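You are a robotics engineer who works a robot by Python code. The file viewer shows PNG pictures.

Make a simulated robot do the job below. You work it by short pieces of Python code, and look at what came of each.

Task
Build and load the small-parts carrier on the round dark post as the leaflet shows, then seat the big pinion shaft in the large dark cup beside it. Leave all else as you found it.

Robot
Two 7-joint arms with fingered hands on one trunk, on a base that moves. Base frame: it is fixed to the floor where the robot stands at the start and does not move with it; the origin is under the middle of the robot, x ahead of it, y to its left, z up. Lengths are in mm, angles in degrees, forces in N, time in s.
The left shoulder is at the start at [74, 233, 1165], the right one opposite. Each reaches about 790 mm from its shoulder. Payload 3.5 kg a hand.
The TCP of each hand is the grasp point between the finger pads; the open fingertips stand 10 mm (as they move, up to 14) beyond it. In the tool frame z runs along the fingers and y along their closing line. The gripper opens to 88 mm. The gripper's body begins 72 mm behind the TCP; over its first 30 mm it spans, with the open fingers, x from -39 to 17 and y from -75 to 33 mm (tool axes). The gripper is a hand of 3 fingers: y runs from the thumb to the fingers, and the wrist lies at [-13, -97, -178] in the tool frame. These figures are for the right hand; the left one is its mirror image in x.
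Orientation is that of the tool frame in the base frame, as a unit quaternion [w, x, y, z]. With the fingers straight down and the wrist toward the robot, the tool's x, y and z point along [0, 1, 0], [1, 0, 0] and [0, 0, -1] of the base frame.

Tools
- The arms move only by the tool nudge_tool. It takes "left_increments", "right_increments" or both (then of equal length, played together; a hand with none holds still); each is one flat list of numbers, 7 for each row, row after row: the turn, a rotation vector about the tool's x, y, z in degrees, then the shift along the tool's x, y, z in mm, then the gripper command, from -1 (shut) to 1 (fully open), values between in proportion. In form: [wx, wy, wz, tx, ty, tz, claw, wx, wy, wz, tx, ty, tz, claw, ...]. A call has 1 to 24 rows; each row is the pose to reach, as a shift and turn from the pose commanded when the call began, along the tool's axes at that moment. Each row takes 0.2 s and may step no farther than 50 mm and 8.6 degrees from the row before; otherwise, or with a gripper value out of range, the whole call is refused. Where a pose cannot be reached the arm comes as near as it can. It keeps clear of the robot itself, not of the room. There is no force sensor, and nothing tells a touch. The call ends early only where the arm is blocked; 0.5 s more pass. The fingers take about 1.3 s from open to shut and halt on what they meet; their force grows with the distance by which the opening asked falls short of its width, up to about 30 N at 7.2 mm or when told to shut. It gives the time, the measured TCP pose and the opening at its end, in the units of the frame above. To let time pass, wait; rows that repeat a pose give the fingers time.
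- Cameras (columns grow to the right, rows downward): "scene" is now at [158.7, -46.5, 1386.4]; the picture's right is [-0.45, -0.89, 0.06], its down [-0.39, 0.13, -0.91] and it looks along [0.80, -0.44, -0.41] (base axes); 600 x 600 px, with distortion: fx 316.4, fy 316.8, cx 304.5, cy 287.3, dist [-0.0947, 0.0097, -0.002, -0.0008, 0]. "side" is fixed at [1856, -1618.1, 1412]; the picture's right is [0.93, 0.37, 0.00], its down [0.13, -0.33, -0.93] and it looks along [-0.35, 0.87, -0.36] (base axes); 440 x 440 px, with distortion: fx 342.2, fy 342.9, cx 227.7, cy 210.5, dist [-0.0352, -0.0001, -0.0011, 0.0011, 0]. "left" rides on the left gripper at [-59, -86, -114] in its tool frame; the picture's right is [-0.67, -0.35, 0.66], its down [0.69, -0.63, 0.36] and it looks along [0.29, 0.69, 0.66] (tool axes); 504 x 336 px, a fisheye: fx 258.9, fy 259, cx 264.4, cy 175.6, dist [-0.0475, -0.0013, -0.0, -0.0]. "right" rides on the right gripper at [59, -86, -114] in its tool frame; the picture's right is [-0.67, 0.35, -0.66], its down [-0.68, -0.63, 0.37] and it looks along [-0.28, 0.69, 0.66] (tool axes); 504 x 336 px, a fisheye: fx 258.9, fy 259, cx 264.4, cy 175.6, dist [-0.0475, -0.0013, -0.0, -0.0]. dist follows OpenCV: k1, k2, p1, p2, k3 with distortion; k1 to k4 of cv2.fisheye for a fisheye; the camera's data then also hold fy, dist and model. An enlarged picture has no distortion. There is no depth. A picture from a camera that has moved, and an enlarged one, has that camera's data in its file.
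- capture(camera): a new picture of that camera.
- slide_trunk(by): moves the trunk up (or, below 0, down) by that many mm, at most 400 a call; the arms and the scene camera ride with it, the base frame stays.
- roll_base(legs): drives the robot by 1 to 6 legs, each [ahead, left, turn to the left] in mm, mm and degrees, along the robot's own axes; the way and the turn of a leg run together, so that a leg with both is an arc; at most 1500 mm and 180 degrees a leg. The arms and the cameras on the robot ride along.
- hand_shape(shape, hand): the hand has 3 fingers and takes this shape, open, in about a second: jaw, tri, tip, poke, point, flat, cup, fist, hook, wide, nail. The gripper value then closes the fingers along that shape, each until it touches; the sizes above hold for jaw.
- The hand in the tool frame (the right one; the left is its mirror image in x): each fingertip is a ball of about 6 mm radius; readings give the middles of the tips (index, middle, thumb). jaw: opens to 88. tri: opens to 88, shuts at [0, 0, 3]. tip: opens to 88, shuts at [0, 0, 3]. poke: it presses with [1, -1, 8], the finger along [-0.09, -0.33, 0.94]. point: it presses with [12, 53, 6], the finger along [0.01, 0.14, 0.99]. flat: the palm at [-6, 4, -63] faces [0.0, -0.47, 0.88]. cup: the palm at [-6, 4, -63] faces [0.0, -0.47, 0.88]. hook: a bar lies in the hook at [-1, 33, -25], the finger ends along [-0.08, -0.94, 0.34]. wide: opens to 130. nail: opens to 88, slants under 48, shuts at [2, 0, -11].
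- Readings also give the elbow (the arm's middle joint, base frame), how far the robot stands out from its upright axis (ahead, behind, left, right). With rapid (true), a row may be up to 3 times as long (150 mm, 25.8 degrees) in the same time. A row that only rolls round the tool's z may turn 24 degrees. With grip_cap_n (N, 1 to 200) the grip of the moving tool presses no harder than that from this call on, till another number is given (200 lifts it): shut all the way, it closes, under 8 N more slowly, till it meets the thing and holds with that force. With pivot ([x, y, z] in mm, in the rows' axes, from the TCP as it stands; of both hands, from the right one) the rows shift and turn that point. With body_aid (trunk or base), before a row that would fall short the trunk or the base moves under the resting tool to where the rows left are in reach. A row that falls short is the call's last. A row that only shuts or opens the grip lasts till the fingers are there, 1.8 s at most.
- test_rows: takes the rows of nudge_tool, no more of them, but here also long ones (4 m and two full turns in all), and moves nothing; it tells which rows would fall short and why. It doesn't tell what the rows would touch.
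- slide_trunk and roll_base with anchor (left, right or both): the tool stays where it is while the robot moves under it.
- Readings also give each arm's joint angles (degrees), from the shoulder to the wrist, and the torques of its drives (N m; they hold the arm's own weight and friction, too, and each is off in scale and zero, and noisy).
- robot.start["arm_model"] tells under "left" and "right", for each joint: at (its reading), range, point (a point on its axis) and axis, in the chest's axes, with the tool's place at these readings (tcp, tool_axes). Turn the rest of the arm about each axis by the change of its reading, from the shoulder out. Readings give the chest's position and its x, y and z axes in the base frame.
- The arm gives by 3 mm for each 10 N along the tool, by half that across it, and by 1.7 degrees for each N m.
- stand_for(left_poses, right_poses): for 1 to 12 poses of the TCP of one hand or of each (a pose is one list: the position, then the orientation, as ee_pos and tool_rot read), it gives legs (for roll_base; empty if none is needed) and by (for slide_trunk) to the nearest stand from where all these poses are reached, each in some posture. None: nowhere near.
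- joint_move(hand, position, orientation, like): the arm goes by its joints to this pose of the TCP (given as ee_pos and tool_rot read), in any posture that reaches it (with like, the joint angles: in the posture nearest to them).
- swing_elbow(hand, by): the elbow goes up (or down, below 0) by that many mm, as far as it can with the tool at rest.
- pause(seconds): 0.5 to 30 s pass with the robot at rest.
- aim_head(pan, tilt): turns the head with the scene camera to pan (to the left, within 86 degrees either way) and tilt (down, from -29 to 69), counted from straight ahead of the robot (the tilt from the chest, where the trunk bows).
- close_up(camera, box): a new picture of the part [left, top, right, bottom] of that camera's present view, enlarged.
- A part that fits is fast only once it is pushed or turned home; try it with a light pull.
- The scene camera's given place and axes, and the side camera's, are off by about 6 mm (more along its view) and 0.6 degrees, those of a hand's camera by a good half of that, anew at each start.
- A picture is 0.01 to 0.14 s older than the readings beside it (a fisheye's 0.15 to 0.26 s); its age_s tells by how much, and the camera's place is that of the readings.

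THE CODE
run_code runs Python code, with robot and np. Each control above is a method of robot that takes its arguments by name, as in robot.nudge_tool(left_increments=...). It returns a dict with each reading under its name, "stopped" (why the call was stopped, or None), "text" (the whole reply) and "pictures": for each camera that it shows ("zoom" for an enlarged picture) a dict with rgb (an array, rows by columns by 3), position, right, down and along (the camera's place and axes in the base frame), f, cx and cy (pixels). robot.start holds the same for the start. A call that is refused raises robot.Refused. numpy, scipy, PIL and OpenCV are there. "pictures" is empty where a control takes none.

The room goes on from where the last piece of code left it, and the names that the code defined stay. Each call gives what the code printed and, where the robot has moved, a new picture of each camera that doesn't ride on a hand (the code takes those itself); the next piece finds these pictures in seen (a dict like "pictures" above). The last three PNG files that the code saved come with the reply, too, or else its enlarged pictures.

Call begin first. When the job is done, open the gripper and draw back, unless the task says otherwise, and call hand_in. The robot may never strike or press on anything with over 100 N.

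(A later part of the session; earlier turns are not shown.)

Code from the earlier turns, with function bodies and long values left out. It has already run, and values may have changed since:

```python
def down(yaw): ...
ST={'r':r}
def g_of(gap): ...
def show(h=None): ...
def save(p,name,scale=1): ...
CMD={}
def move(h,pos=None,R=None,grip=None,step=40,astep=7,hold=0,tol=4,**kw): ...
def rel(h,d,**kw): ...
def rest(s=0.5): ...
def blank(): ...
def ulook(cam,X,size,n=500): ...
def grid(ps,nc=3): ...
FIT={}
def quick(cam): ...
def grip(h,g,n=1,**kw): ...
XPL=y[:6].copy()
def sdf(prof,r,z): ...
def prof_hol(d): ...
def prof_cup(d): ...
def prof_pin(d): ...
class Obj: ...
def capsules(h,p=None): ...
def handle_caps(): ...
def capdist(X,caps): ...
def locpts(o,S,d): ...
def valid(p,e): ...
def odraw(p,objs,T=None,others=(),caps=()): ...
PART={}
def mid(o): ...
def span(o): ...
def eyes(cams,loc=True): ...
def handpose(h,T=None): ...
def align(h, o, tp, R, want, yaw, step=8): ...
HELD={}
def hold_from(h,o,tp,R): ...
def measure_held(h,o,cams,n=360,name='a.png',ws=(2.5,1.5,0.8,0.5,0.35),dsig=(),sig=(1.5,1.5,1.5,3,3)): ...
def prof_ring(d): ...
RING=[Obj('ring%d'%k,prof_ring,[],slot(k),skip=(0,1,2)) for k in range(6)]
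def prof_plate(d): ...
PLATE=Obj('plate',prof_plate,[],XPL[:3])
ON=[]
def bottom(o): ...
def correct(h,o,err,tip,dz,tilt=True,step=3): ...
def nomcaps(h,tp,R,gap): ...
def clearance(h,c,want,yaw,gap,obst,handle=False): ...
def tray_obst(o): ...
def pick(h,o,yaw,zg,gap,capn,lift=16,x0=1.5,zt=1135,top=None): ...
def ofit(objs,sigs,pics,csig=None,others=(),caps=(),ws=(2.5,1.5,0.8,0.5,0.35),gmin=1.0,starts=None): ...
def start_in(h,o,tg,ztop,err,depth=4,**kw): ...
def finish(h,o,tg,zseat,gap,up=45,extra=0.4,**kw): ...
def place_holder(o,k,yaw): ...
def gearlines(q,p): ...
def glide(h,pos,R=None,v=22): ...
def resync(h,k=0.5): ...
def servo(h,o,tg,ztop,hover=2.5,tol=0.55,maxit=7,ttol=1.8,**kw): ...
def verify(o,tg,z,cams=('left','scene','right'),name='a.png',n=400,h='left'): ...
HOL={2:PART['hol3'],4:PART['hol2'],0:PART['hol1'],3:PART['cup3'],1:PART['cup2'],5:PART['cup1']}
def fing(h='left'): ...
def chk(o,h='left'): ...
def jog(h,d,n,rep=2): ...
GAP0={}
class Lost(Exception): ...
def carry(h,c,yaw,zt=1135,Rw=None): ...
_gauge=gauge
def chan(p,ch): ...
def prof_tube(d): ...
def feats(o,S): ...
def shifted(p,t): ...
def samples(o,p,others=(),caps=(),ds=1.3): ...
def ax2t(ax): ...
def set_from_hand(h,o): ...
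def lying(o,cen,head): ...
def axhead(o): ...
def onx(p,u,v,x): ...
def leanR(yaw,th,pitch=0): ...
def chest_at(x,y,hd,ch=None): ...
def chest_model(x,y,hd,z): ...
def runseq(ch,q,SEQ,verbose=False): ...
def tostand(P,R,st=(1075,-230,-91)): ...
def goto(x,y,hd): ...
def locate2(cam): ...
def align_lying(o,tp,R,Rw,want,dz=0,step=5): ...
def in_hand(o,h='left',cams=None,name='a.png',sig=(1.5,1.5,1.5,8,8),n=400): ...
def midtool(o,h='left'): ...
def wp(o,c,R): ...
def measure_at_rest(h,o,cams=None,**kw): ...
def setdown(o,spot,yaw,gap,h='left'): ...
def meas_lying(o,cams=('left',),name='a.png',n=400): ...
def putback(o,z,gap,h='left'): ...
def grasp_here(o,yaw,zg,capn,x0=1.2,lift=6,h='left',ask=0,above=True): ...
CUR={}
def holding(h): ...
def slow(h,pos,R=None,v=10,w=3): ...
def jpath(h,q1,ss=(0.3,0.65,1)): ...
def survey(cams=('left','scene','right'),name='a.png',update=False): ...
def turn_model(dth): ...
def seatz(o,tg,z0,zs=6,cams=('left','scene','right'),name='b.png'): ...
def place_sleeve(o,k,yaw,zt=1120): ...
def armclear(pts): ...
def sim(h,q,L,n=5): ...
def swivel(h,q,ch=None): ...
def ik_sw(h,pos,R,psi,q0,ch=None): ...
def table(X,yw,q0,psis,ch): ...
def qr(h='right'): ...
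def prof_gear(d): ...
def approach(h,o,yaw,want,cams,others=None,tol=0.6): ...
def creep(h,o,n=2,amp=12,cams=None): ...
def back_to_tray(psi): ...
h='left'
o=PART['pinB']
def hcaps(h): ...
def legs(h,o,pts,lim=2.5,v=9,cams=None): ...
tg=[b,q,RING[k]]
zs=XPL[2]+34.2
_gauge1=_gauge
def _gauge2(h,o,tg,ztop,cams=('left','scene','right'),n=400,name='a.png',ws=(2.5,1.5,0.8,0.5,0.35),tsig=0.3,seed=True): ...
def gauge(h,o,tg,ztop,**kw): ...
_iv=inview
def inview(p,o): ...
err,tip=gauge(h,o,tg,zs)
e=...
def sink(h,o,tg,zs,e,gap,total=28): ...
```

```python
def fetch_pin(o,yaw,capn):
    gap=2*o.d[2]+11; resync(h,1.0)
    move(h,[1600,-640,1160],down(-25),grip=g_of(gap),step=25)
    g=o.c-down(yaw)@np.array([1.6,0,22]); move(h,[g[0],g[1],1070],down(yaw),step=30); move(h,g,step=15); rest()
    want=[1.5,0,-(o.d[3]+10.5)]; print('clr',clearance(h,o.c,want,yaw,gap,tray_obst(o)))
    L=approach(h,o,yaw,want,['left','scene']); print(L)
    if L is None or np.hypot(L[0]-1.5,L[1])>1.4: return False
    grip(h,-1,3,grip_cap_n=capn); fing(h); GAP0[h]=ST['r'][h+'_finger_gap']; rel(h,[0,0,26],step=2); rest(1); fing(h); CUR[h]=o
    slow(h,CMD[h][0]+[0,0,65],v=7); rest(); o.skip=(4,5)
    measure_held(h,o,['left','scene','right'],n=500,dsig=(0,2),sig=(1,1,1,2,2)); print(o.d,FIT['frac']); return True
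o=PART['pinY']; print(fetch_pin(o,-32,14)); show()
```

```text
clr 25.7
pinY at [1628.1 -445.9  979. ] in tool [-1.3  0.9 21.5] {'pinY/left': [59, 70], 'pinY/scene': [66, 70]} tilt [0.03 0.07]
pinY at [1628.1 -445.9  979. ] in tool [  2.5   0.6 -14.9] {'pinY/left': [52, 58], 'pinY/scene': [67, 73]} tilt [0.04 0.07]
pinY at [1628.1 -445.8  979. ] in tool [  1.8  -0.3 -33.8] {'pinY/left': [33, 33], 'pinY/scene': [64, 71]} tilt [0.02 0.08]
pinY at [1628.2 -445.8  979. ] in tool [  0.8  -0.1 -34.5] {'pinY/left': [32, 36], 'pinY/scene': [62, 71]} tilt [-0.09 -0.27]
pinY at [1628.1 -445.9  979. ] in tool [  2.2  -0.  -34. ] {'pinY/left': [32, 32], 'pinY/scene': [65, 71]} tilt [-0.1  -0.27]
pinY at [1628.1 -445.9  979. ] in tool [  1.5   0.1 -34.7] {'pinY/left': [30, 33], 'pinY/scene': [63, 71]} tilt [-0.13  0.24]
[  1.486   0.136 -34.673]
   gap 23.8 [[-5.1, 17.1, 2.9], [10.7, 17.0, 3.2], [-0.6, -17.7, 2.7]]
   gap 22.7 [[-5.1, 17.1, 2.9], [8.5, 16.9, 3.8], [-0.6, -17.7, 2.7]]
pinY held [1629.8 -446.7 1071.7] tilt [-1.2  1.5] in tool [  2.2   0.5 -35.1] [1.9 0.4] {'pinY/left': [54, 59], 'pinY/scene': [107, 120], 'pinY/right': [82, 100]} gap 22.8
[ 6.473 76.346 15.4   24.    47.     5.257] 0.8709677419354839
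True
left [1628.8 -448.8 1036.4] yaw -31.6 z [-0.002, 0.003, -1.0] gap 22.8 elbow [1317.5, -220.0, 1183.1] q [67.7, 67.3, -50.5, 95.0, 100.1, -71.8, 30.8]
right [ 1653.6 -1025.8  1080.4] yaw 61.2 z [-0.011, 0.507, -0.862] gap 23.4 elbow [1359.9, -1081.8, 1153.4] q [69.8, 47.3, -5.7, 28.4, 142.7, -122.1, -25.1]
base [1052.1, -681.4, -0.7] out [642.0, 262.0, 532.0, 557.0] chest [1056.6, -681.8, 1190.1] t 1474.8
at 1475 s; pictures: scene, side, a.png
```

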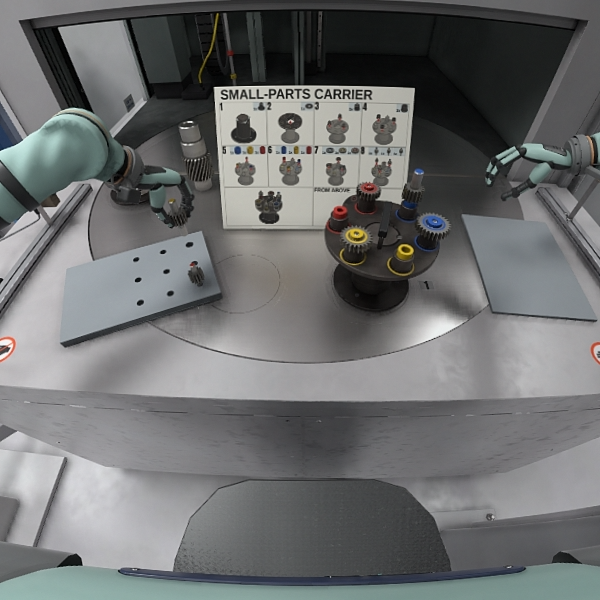

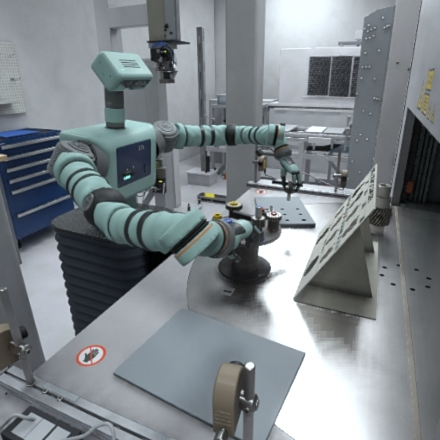

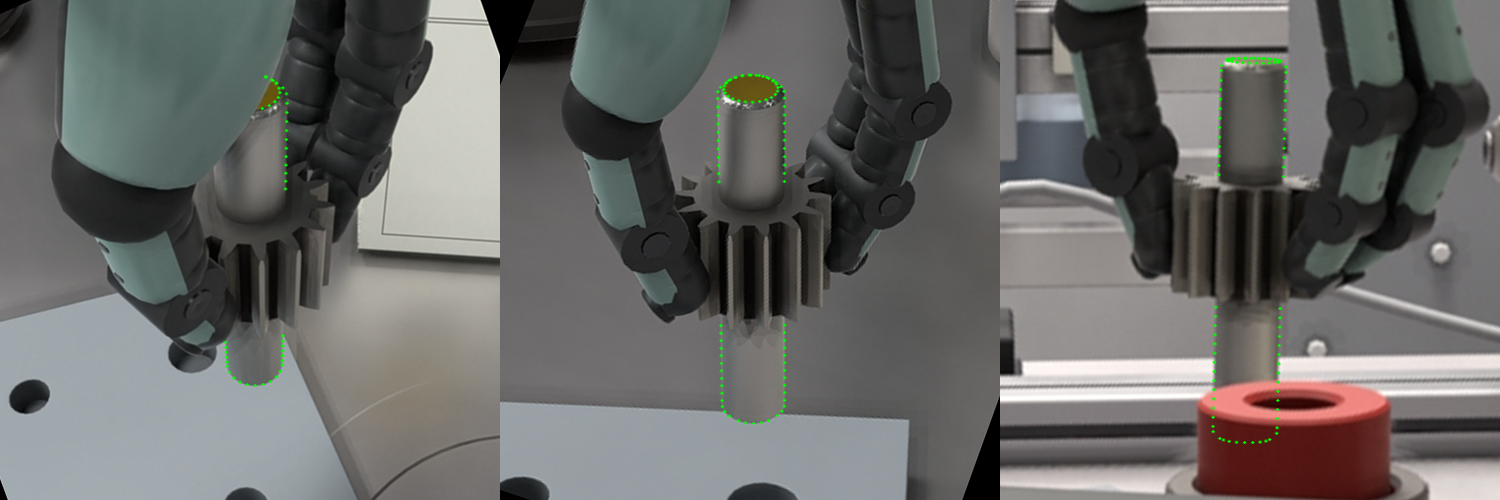

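```python
o.d[1]=76.1; o.d[4]=48; PART['pinR'].d[1]=70; PART['pinR'].d[4]=42; GAP0[h]=23
legs(h,o,[(1560,-580,1040),(1530,-640,1138)],lim=3,cams=['left','scene','right'])
k=5; q=HOL[k]; b=PART['slvY']; tg=[b,q,RING[k]]
carry(h,np.r_[b.c[:2],zs+76+11],-25,zt=1138); rest(); show()
err=servo(h,o,tg,zs,hover=2.0,ttol=1.0,tol=0.55); print(err)
```

```text
pinY mid [1561.1 -579.4 1037.2] axis [0.03 0.02 1.  ] mid in tool [1.  0.4 3. ] axis in tool [ 0.03  0.01 -1.  ] fit 0.79 gap 22.6 [[-5.1, 17.1, 2.9], [8.5, 16.4, 2.3], [-1.0, -17.4, 1.4]]
pinY mid [1530.4 -638.8 1134.4] axis [0.02 0.04 1.  ] mid in tool [0.9 0.2 3. ] axis in tool [ 0.05 -0.   -1.  ] fit 0.83 gap 23.8 [[-5.1, 16.5, 1.8], [8.5, 16.4, 2.3], [-1.0, -17.4, 1.4]]
left [1509.4 -827.5 1117.3] yaw -25.2 z [0.019, 0.041, -0.999] gap 23.8 elbow [1403.9, -494.6, 1283.0] q [108.8, 20.5, -71.4, 89.5, 97.1, -96.3, 98.6]
right [ 1655.2 -1026.2  1080.1] yaw 61.2 z [-0.011, 0.507, -0.862] gap 23.4 elbow [1359.9, -1081.8, 1153.4] q [69.7, 47.3, -5.8, 28.7, 142.6, -122.0, -25.0]
base [1052.1, -681.4, -0.7] out [642.0, 262.0, 298.0, 558.0] chest [1056.3, -683.9, 1189.1] t 1493.4
pinY tip err [-0.39 -0.57  9.99] tilt [-0.1 -0.2] in tool [  2.6  -0.3 -35.2] tg [ 0.1 -0.1] pinYL 52/57 pinYS 38/41 pinYR 83/93 slvYL 77/125 slvYS 107/153 slvYR 139/159 cup1L 93/131 cup1S 105/138 cup1R 109/129 ring5L 89/89 ring5S 73/74 ring5R 59/70
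pinY tip err [-0.56 -0.02  3.25] tilt [-0.1 -0.2] in tool [  2.5  -0.3 -35.2] tg [ 0.1 -0.2] pinYL 56/59 pinYS 43/43 pinYR 103/111 slvYL 78/120 slvYS 95/130 slvYR 113/141 cup1L 94/129 cup1S 104/139 cup1R 107/129 ring5L 89/89 ring5S 73/73 ring5R 56/70
pinY tip err [ 0.29 -0.52  1.26] tilt [-0.1 -0.3] in tool [  2.4  -0.4 -35.1] tg [ 0.1 -0.1] pinYL 53/57 pinYS 40/43 pinYR 94/112 slvYL 77/119 slvYS 97/130 slvYR 105/124 cup1L 94/130 cup1S 106/142 cup1R 107/127 ring5L 89/89 ring5S 73/73 ring5R 58/69
pinY tip err [-0.27  0.21  2.18] tilt [-0.2 -0.1] in tool [  2.5  -0.3 -35.1] tg [ 0.1 -0.2] pinYL 54/58 pinYS 41/41 pinYR 100/110 slvYL 74/117 slvYS 93/127 slvYR 106/130 cup1L 93/128 cup1S 106/138 cup1R 110/129 ring5L 89/89 ring5S 73/73 ring5R 58/69
[-0.267  0.205  2.177]
at 1497 s; pictures: scene, side, a.png
```

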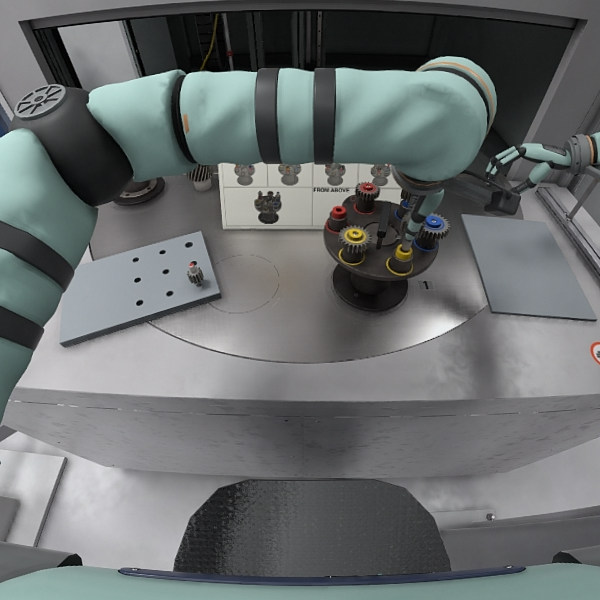

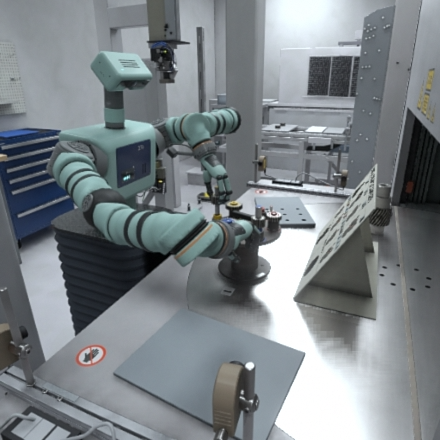

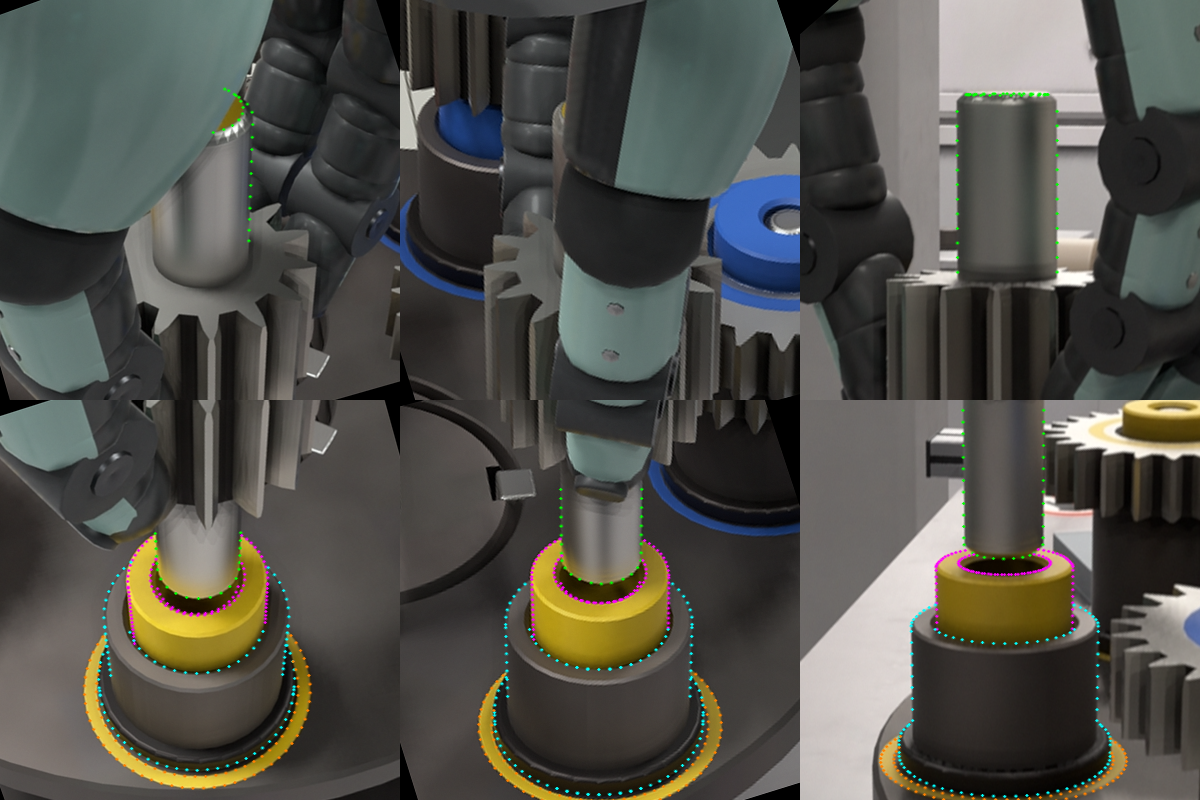

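```python
e=start_in(h,o,tg,zs,err,depth=6)
if e is not None: print(sink(h,o,tg,zs,e,41))
show()
```

```text
pinY tip err [-0.14  0.44 -6.56] tilt [1.3 0.1] in tool [  1.6   0.6 -34.9] tg [0.3 0.7] pinYL 40/42 pinYS 18/20 pinYR 91/101 slvYL 42/111 slvYS 79/126 slvYR 88/122 cup1L 89/130 cup1S 112/140 cup1R 82/130 ring5L 89/89 ring5S 72/74 ring5R 69/70
entered
pinY tip err [ -0.4    1.65 -15.99] tilt [0.4 0.5] in tool [  3.4   0.2 -35.1] tg [0.1 0.5] pinYL 14/26 pinYS 3/4 pinYR 84/88 slvYL 44/58 slvYS 61/89 slvYR 104/121 cup1L 95/122 cup1S 111/142 cup1R 103/129 ring5L 88/88 ring5S 71/74 ring5R 62/69
pinY tip err [  0.05   0.15 -26.88] tilt [0.2 0.4] in tool [  3.3   0.4 -35.1] tg [ 0.4 -0.4] pinYL 27/31 pinYR 75/75 slvYL 0/4 slvYS 10/19 slvYR 23/25 cup1L 95/114 cup1S 105/142 cup1R 114/130 ring5L 88/88 ring5S 73/73 ring5R 61/69
pinY tip err [  0.13   0.4  -27.85] tilt [-0. -0.] in tool [-1.5  0.8 24.9] tg [ 0.4 -0.6] pinYL 98/103 pinYS 35/45 pinYR 75/77 slvYL 0/5 slvYS 7/16 slvYR 20/23 cup1L 115/133 cup1S 99/135 cup1R 115/131 ring5L 98/98 ring5S 73/73 ring5R 56/69
top over plate 82.45
True
left [1511.3 -825.5 1139.3] yaw -25.2 z [0.018, 0.042, -0.999] gap 41.2 elbow [1401.2, -490.5, 1295.2] q [111.0, 21.4, -70.3, 88.3, 100.1, -97.4, 97.4]
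right [ 1655.  -1026.2  1080.2] yaw 61.2 z [-0.011, 0.507, -0.862] gap 23.4 elbow [1359.9, -1081.8, 1153.4] q [69.7, 47.3, -5.8, 28.6, 142.6, -122.0, -25.0]
base [1052.1, -681.4, -0.7] out [642.0, 262.0, 298.0, 558.0] chest [1056.1, -683.8, 1189.1] t 1507.8
at 1508 s; pictures: scene, side, a.png, b.png
```

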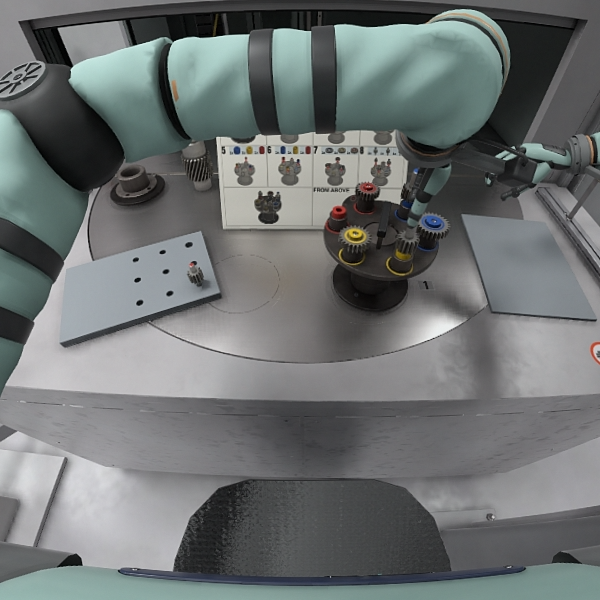

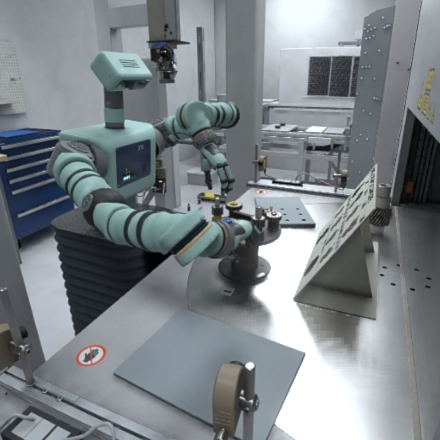

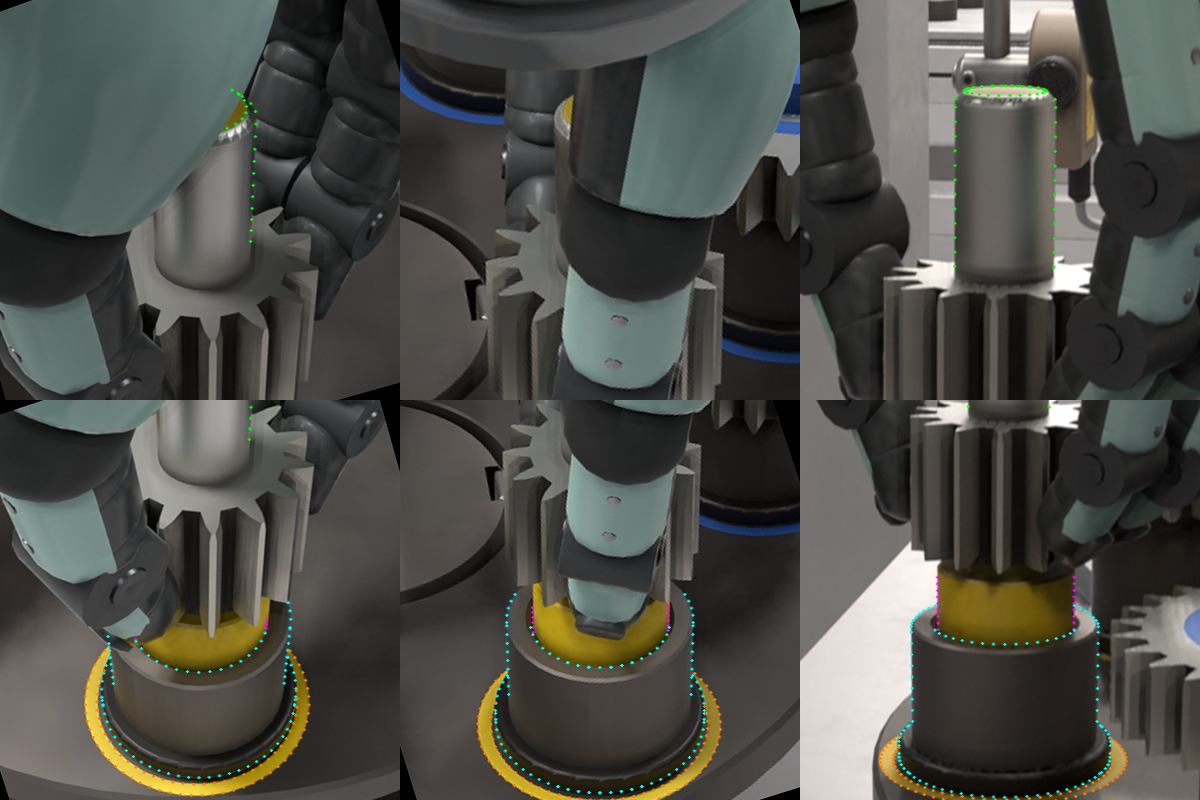

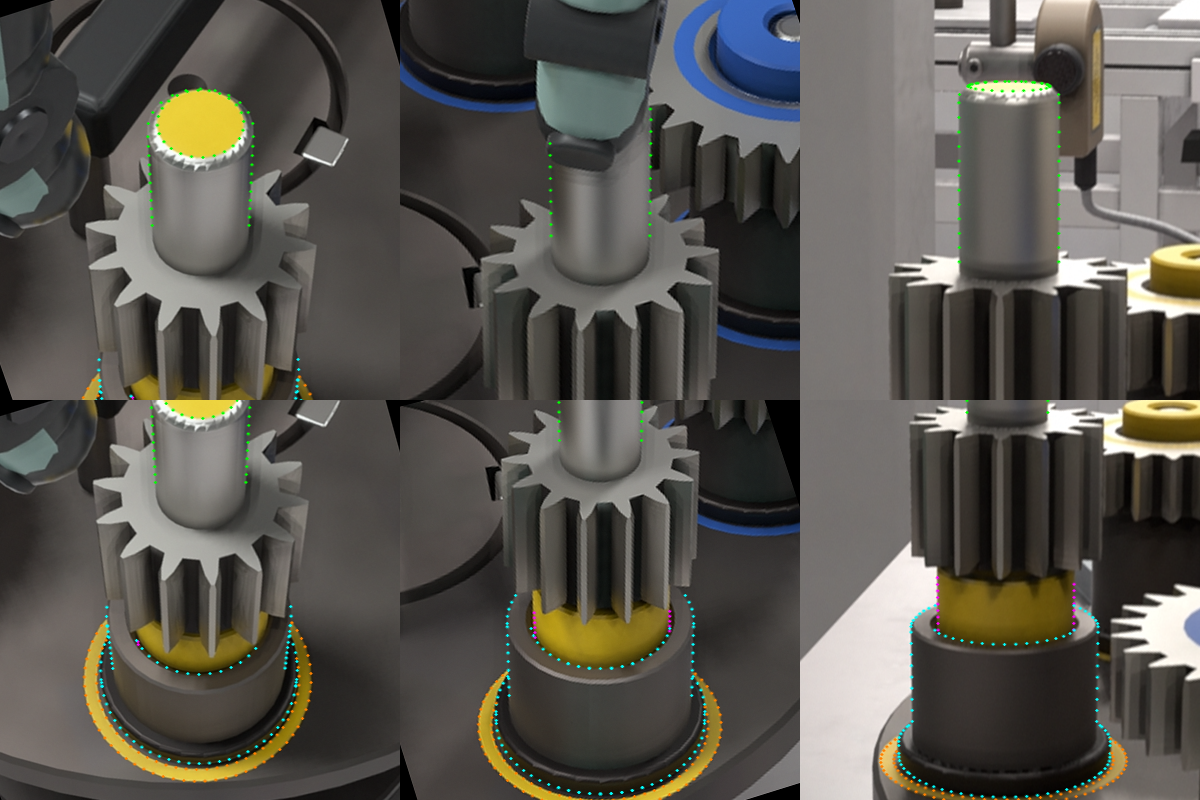

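```python
rel(h,[0,0,22],step=10)
o=PART['pinR']; print(fetch_pin(o,-28,12)); show()
```

```text
clr 99.0
pinR at [1570.6 -469.6  972.8] in tool [ 0.9 -0.5 20.6] {'pinR/left': [51, 55], 'pinR/scene': [53, 59]} tilt [0.2  0.16]
pinR at [1570.6 -469.5  972.8] in tool [ 2.4  0.7 -7. ] {'pinR/left': [58, 59], 'pinR/scene': [51, 57]} tilt [ 0.06 -0.11]
pinR at [1570.7 -469.5  972.8] in tool [  0.2   0.6 -28.3] {'pinR/left': [41, 48], 'pinR/scene': [46, 58]} tilt [ 0.08 -0.11]
pinR at [1570.7 -469.5  972.8] in tool [  1.4  -0.1 -28.8] {'pinR/left': [31, 34], 'pinR/scene': [46, 57]} tilt [-0.48 -0.1 ]
[  1.389  -0.087 -28.831]
   gap 19.7 [[-5.7, 15.6, 3.1], [9.1, 15.1, 3.1], [-0.4, -14.5, 2.2]]
   gap 19.0 [[-5.4, 15.5, 3.0], [9.4, 14.7, 3.3], [-1.4, -15.0, 2.0]]
pinR held [1573.3 -470.5 1065.4] tilt [0.2 2.3] in tool [  1.6   2.3 -29.9] [0.5 1.8] {'pinR/left': [52, 52], 'pinR/scene': [93, 98], 'pinR/right': [81, 104]} gap 18.6
[ 4.958 70.401 13.6   18.    42.     3.762] 0.889763779527559
True
left [1570.3 -471.2 1035.7] yaw -27.7 z [-0.008, -0.002, -1.0] gap 18.6 elbow [1295.3, -202.4, 1193.0] q [65.8, 72.9, -51.2, 111.9, 93.7, -72.8, 49.5]
right [ 1653.4 -1025.9  1079.3] yaw 61.2 z [-0.011, 0.507, -0.862] gap 23.4 elbow [1359.8, -1079.7, 1156.7] q [69.8, 47.0, -4.9, 28.2, 142.0, -122.4, -25.0]
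base [1052.1, -681.4, -0.7] out [642.0, 262.0, 548.0, 557.0] chest [1056.2, -681.7, 1191.7] t 1528.8
at 1529 s; pictures: scene, side, a.png
```

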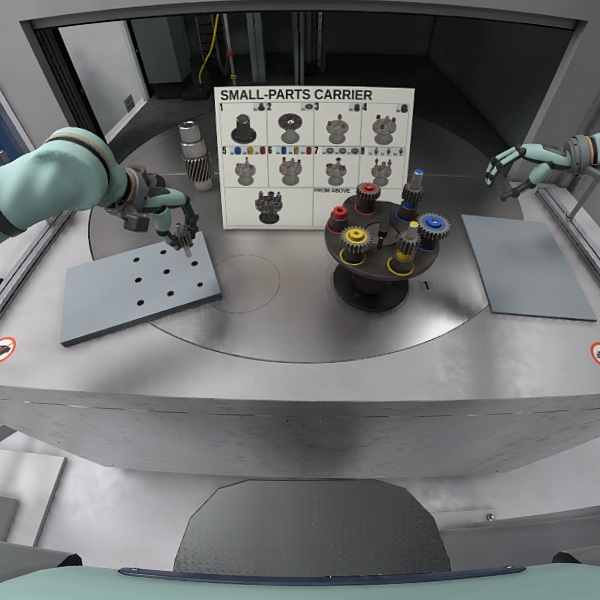

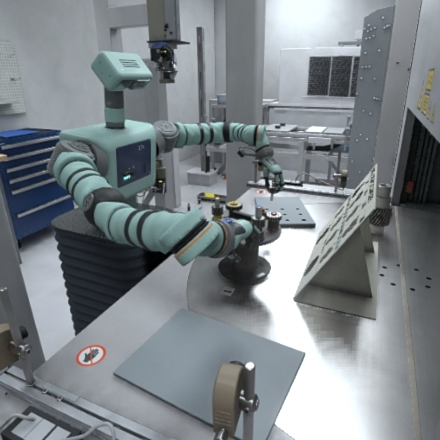

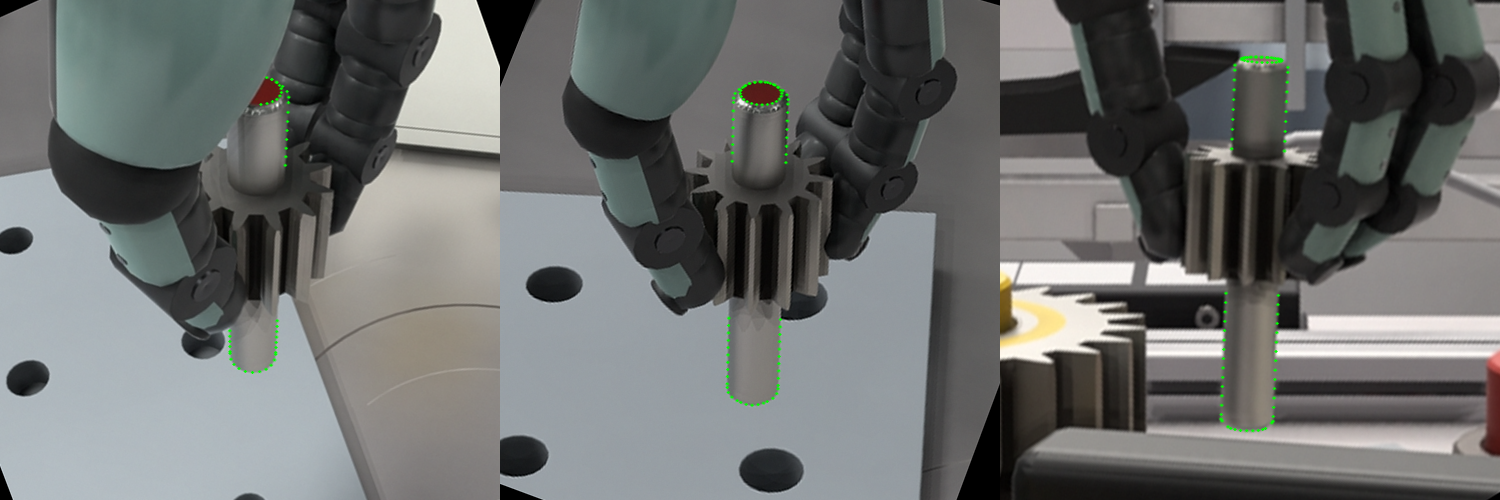

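```python
o.d[1]=70.1; GAP0[h]=19
legs(h,o,[(1585,-590,1040),(1595,-640,1135)],lim=3,cams=['left','scene','right'])
k=3; q=HOL[k]; b=PART['slvR']; tg=[b,q,RING[k]]
carry(h,np.r_[b.c[:2],zs+70+11],-22.5,zt=1135); rest(); show()
err=servo(h,o,tg,zs,hover=2.0,ttol=1.0,tol=0.55); print(err)
```

```text
pinR mid [1586.5 -587.8 1035.1] axis [0.03 0.02 1.  ] mid in tool [1.5 0.9 5.1] axis in tool [ 0.03  0.02 -1.  ] fit 0.88 gap 19.4 [[-5.0, 14.8, 3.4], [9.4, 14.7, 3.3], [-0.3, -15.2, 2.3]]
pinR mid [1596.9 -639.1 1129.5] axis [0.03 0.02 1.  ] mid in tool [1.4 0.7 5. ] axis in tool [ 0.03  0.02 -1.  ] fit 0.78 gap 19.4 [[-5.0, 14.8, 3.4], [9.4, 14.7, 3.3], [-0.3, -15.2, 2.3]]
left [1605.9 -736.4 1117.6] yaw -22.4 z [0.027, 0.021, -0.999] gap 18.8 elbow [1414.1, -425.6, 1245.8] q [98.4, 31.0, -64.9, 85.2, 91.9, -92.7, 81.5]
right [ 1653.8 -1027.1  1078.8] yaw 61.2 z [-0.011, 0.507, -0.862] gap 23.4 elbow [1359.8, -1079.7, 1156.7] q [69.7, 47.1, -4.9, 28.5, 142.0, -122.4, -24.9]
base [1052.1, -681.4, -0.7] out [642.0, 262.0, 322.0, 558.0] chest [1057.1, -683.5, 1190.4] t 1543.7
pinR tip err [ 0.24 -0.42 10.74] tilt [-0.3  0. ] in tool [  2.1   1.1 -30.1] tg [-0.1 -0.1] pinRL 38/50 pinRS 39/40 pinRR 55/79 slvRL 76/125 slvRS 126/146 slvRR 135/140 cup3L 93/134 cup3S 103/124 cup3R 29/45 ring3L 91/91 ring3S 50/53 ring3R 30/30
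pinR tip err [ 0.11 -0.33  0.94] tilt [-0.4  0.1] in tool [  2.2   1.  -30.1] tg [-0.1 -0.1] pinRL 48/50 pinRS 39/39 pinRR 68/92 slvRL 73/122 slvRS 105/123 slvRR 102/116 cup3L 101/132 cup3S 99/124 cup3R 30/45 ring3L 90/90 ring3S 51/53 ring3R 31/31
[ 0.113 -0.326  0.943]
at 1545 s; pictures: scene, side, a.png
```

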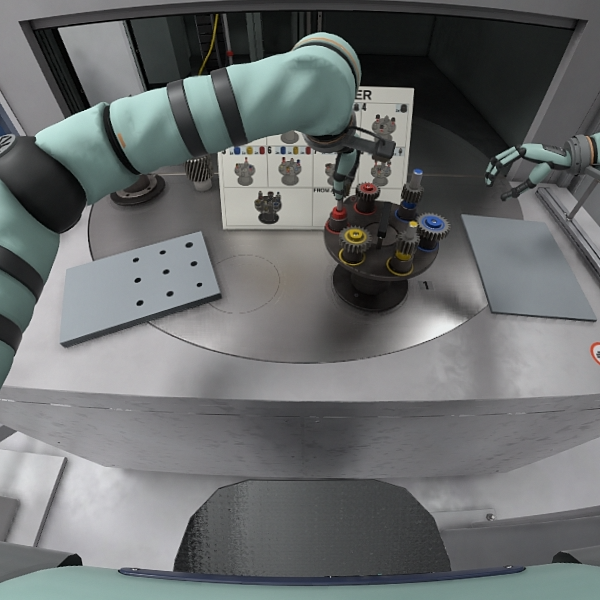

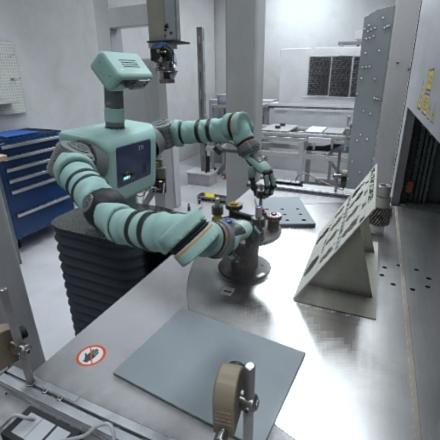

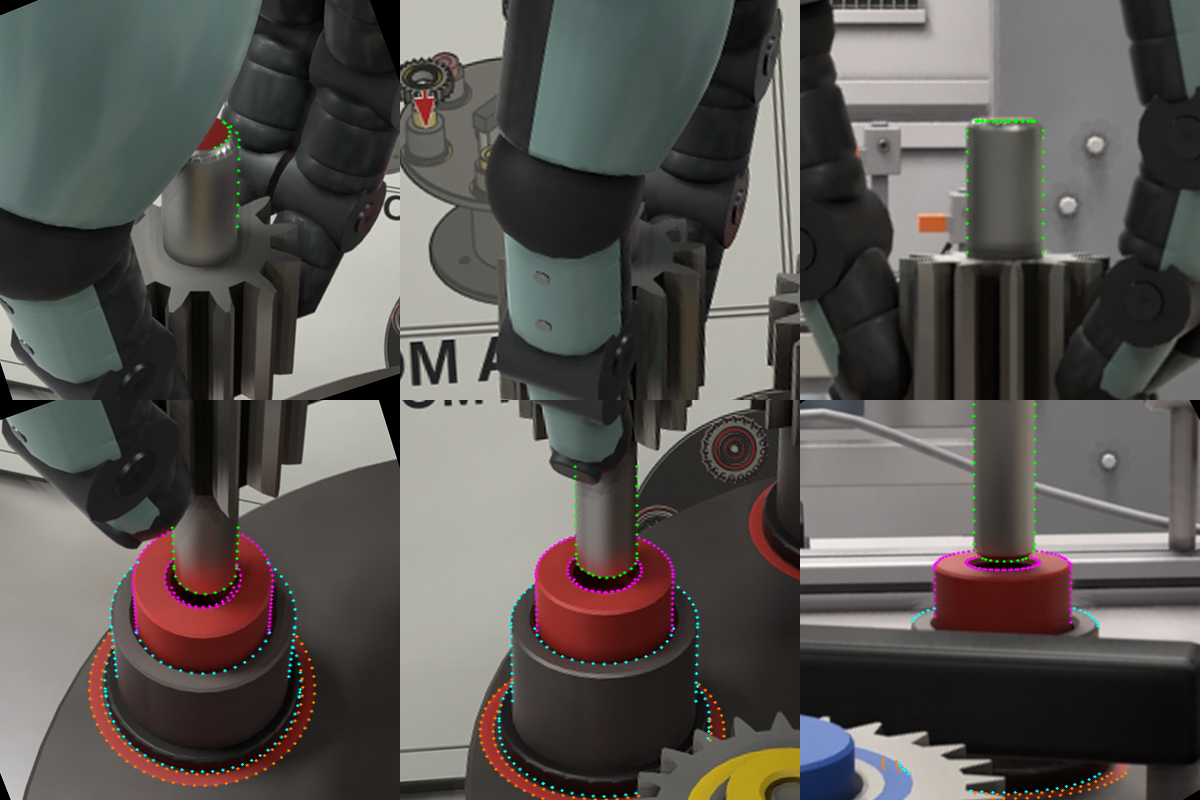

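```python
e=start_in(h,o,tg,zs,err,depth=6)
if e is not None: print(sink(h,o,tg,zs,e,37))
show()
```

```text
pinR tip err [-0.08 -0.11 -5.55] tilt [-0.4  0.2] in tool [  2.6   1.6 -30.2] tg [-0.1 -0. ] pinRL 29/35 pinRS 22/24 pinRR 63/87 slvRL 60/105 slvRS 98/121 slvRR 105/110 cup3L 97/131 cup3S 99/121 cup3R 32/45 ring3L 90/91 ring3S 50/51 ring3R 26/30
entered
pinR tip err [ -0.22   0.2  -14.6 ] tilt [-0.3  0.1] in tool [  2.5   1.3 -30.3] tg [-0.3  0.2] pinRL 23/24 pinRS 6/7 pinRR 63/78 slvRL 39/75 slvRS 91/111 slvRR 106/113 cup3L 102/126 cup3S 97/124 cup3R 30/45 ring3L 89/90 ring3S 50/52 ring3R 29/29
pinR tip err [  0.13   0.66 -25.01] tilt [0.1 0.1] in tool [  2.4   1.2 -30.3] tg [-0.1 -0.4] pinRL 24/25 pinRR 49/62 slvRL 8/12 slvRS 13/19 slvRR 84/93 cup3L 87/114 cup3S 88/121 cup3R 33/45 ring3L 90/90 ring3S 51/51 ring3R 30/31
pinR tip err [  0.09  -0.03 -28.  ] tilt [0.1 0. ] in tool [ 1.6  0.5 26. ] tg [-0.2 -0. ] pinRL 91/93 pinRS 48/50 pinRR 58/60 slvRL 11/24 slvRS 8/17 slvRR 21/23 cup3L 119/154 cup3S 91/121 cup3R 30/46 ring3L 99/99 ring3S 51/52 ring3R 29/31
top over plate 76.30
True
left [1602.5 -737.7 1134. ] yaw -22.4 z [0.027, 0.021, -0.999] gap 36.8 elbow [1412.5, -425.5, 1257.1] q [100.2, 31.1, -64.2, 84.3, 94.2, -94.0, 81.2]
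right [ 1653.7 -1027.   1078.9] yaw 61.2 z [-0.011, 0.507, -0.862] gap 23.4 elbow [1359.8, -1079.7, 1156.7] q [69.7, 47.1, -4.9, 28.4, 142.0, -122.4, -24.9]
base [1052.1, -681.4, -0.7] out [642.0, 262.0, 321.0, 558.0] chest [1056.9, -683.5, 1190.4] t 1555.7
at 1556 s; pictures: scene, side, a.png, b.png
```

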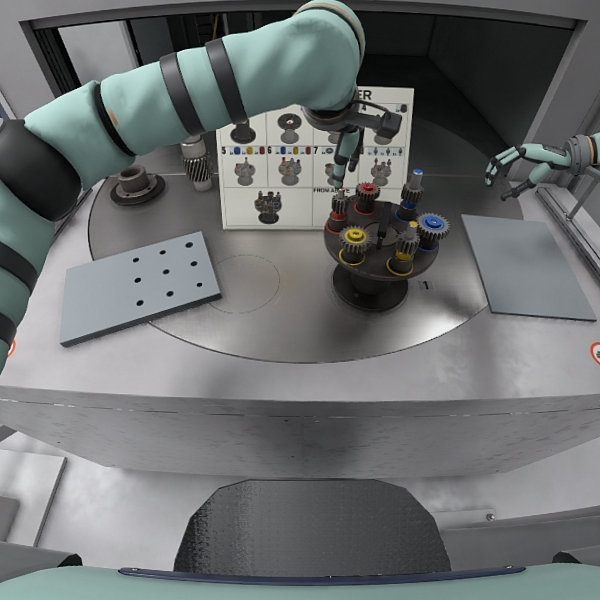

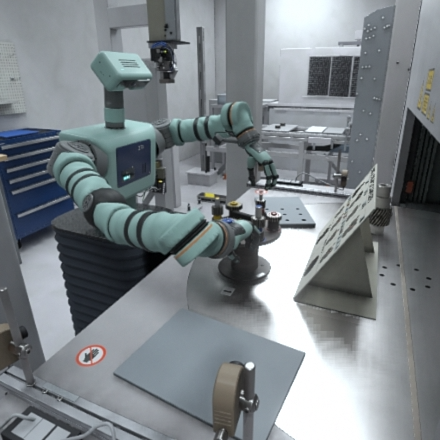

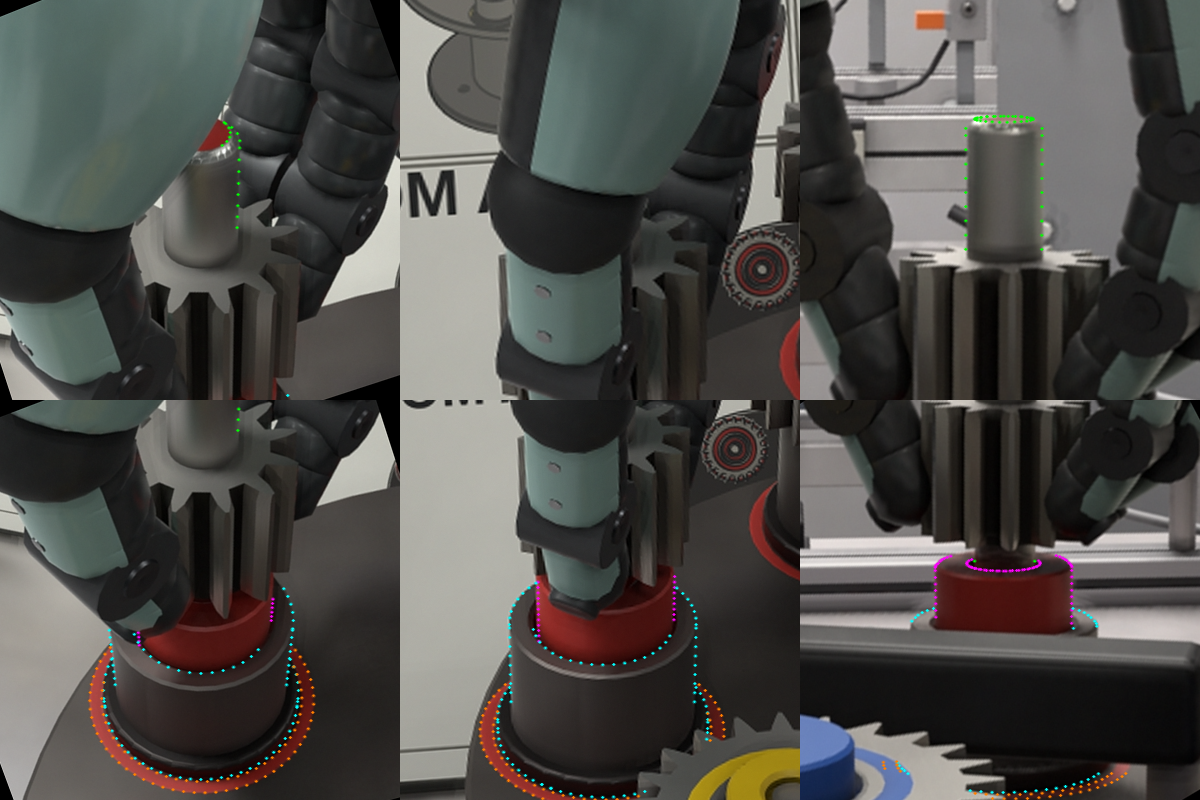

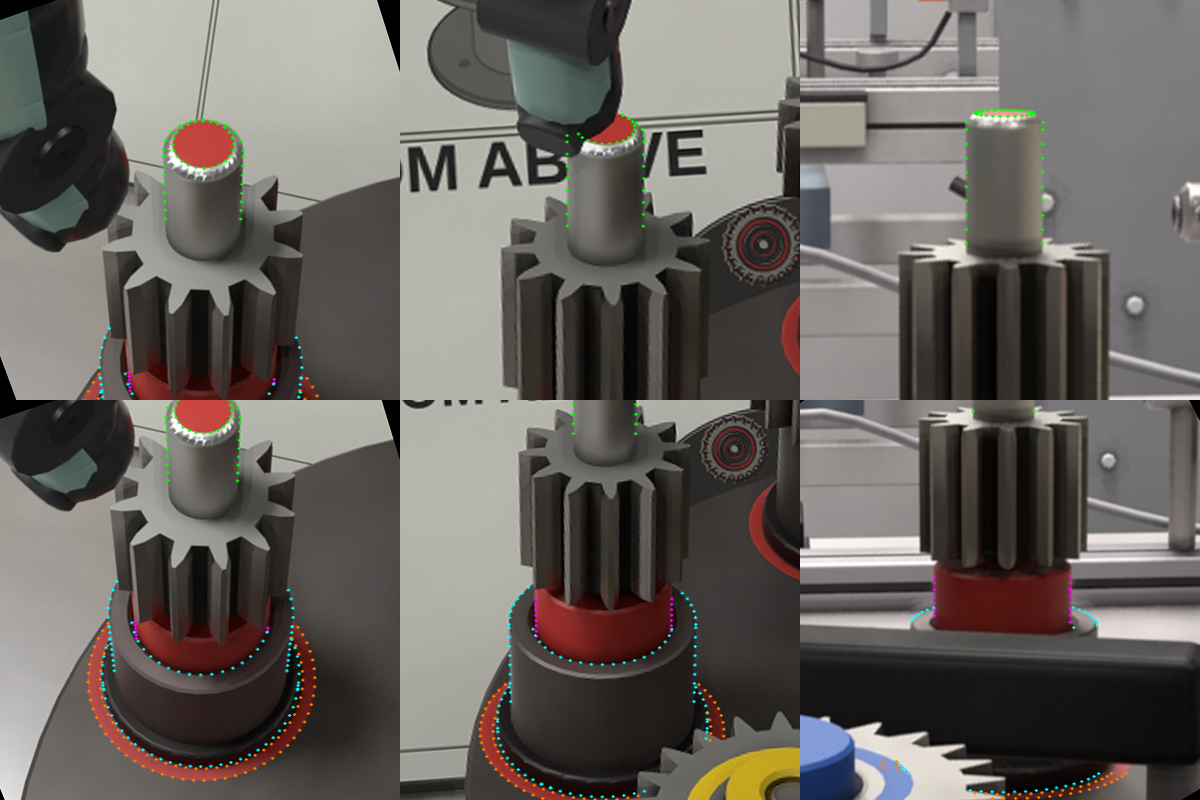

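```python
rel(h,[0,0,25],step=10); move(h,[1620,-520,1150],down(-15),step=25); move(h,[1690,-330,1080],down(0),step=25); rest(); show()
eyes(['left','scene','right'])
save(grid([ulook('scene',XPL[:3]+[0,0,20],260,700),ulook('right',XPL[:3]+[0,0,20],260,700)],2),'a.png')
SH=np.array([1946.8,-396,985.]); CU=np.array([1923.5,-217.7,935.])
ims=[]
for X,s in ((SH,200),(CU,170)):
    for c in ('left','scene','side'):
        try:
            if c=='side': quick('side')
            ims.append(ulook(c,X,s,520))
        except Exception as ex: print(c,ex); ims.append(blank(520))
save(grid(ims,3),'b.png')
```

```text
left [1690.3 -328.  1079.5] yaw -0.0 z [-0.003, -0.003, -1.0] gap 36.9 elbow [1320.8, -229.0, 1211.5] q [75.0, 68.8, -53.2, 76.4, 95.5, -78.5, 48.3]
right [ 1654.3 -1025.7  1080.3] yaw 61.2 z [-0.011, 0.507, -0.862] gap 23.4 elbow [1359.8, -1079.7, 1156.7] q [69.8, 47.1, -4.9, 28.2, 142.0, -122.4, -25.0]
base [1052.1, -681.4, -0.7] out [688.0, 262.0, 523.0, 557.0] chest [1055.9, -681.2, 1190.0] t 1561.7
at 1562 s; pictures: scene, side, a.png, b.png
```

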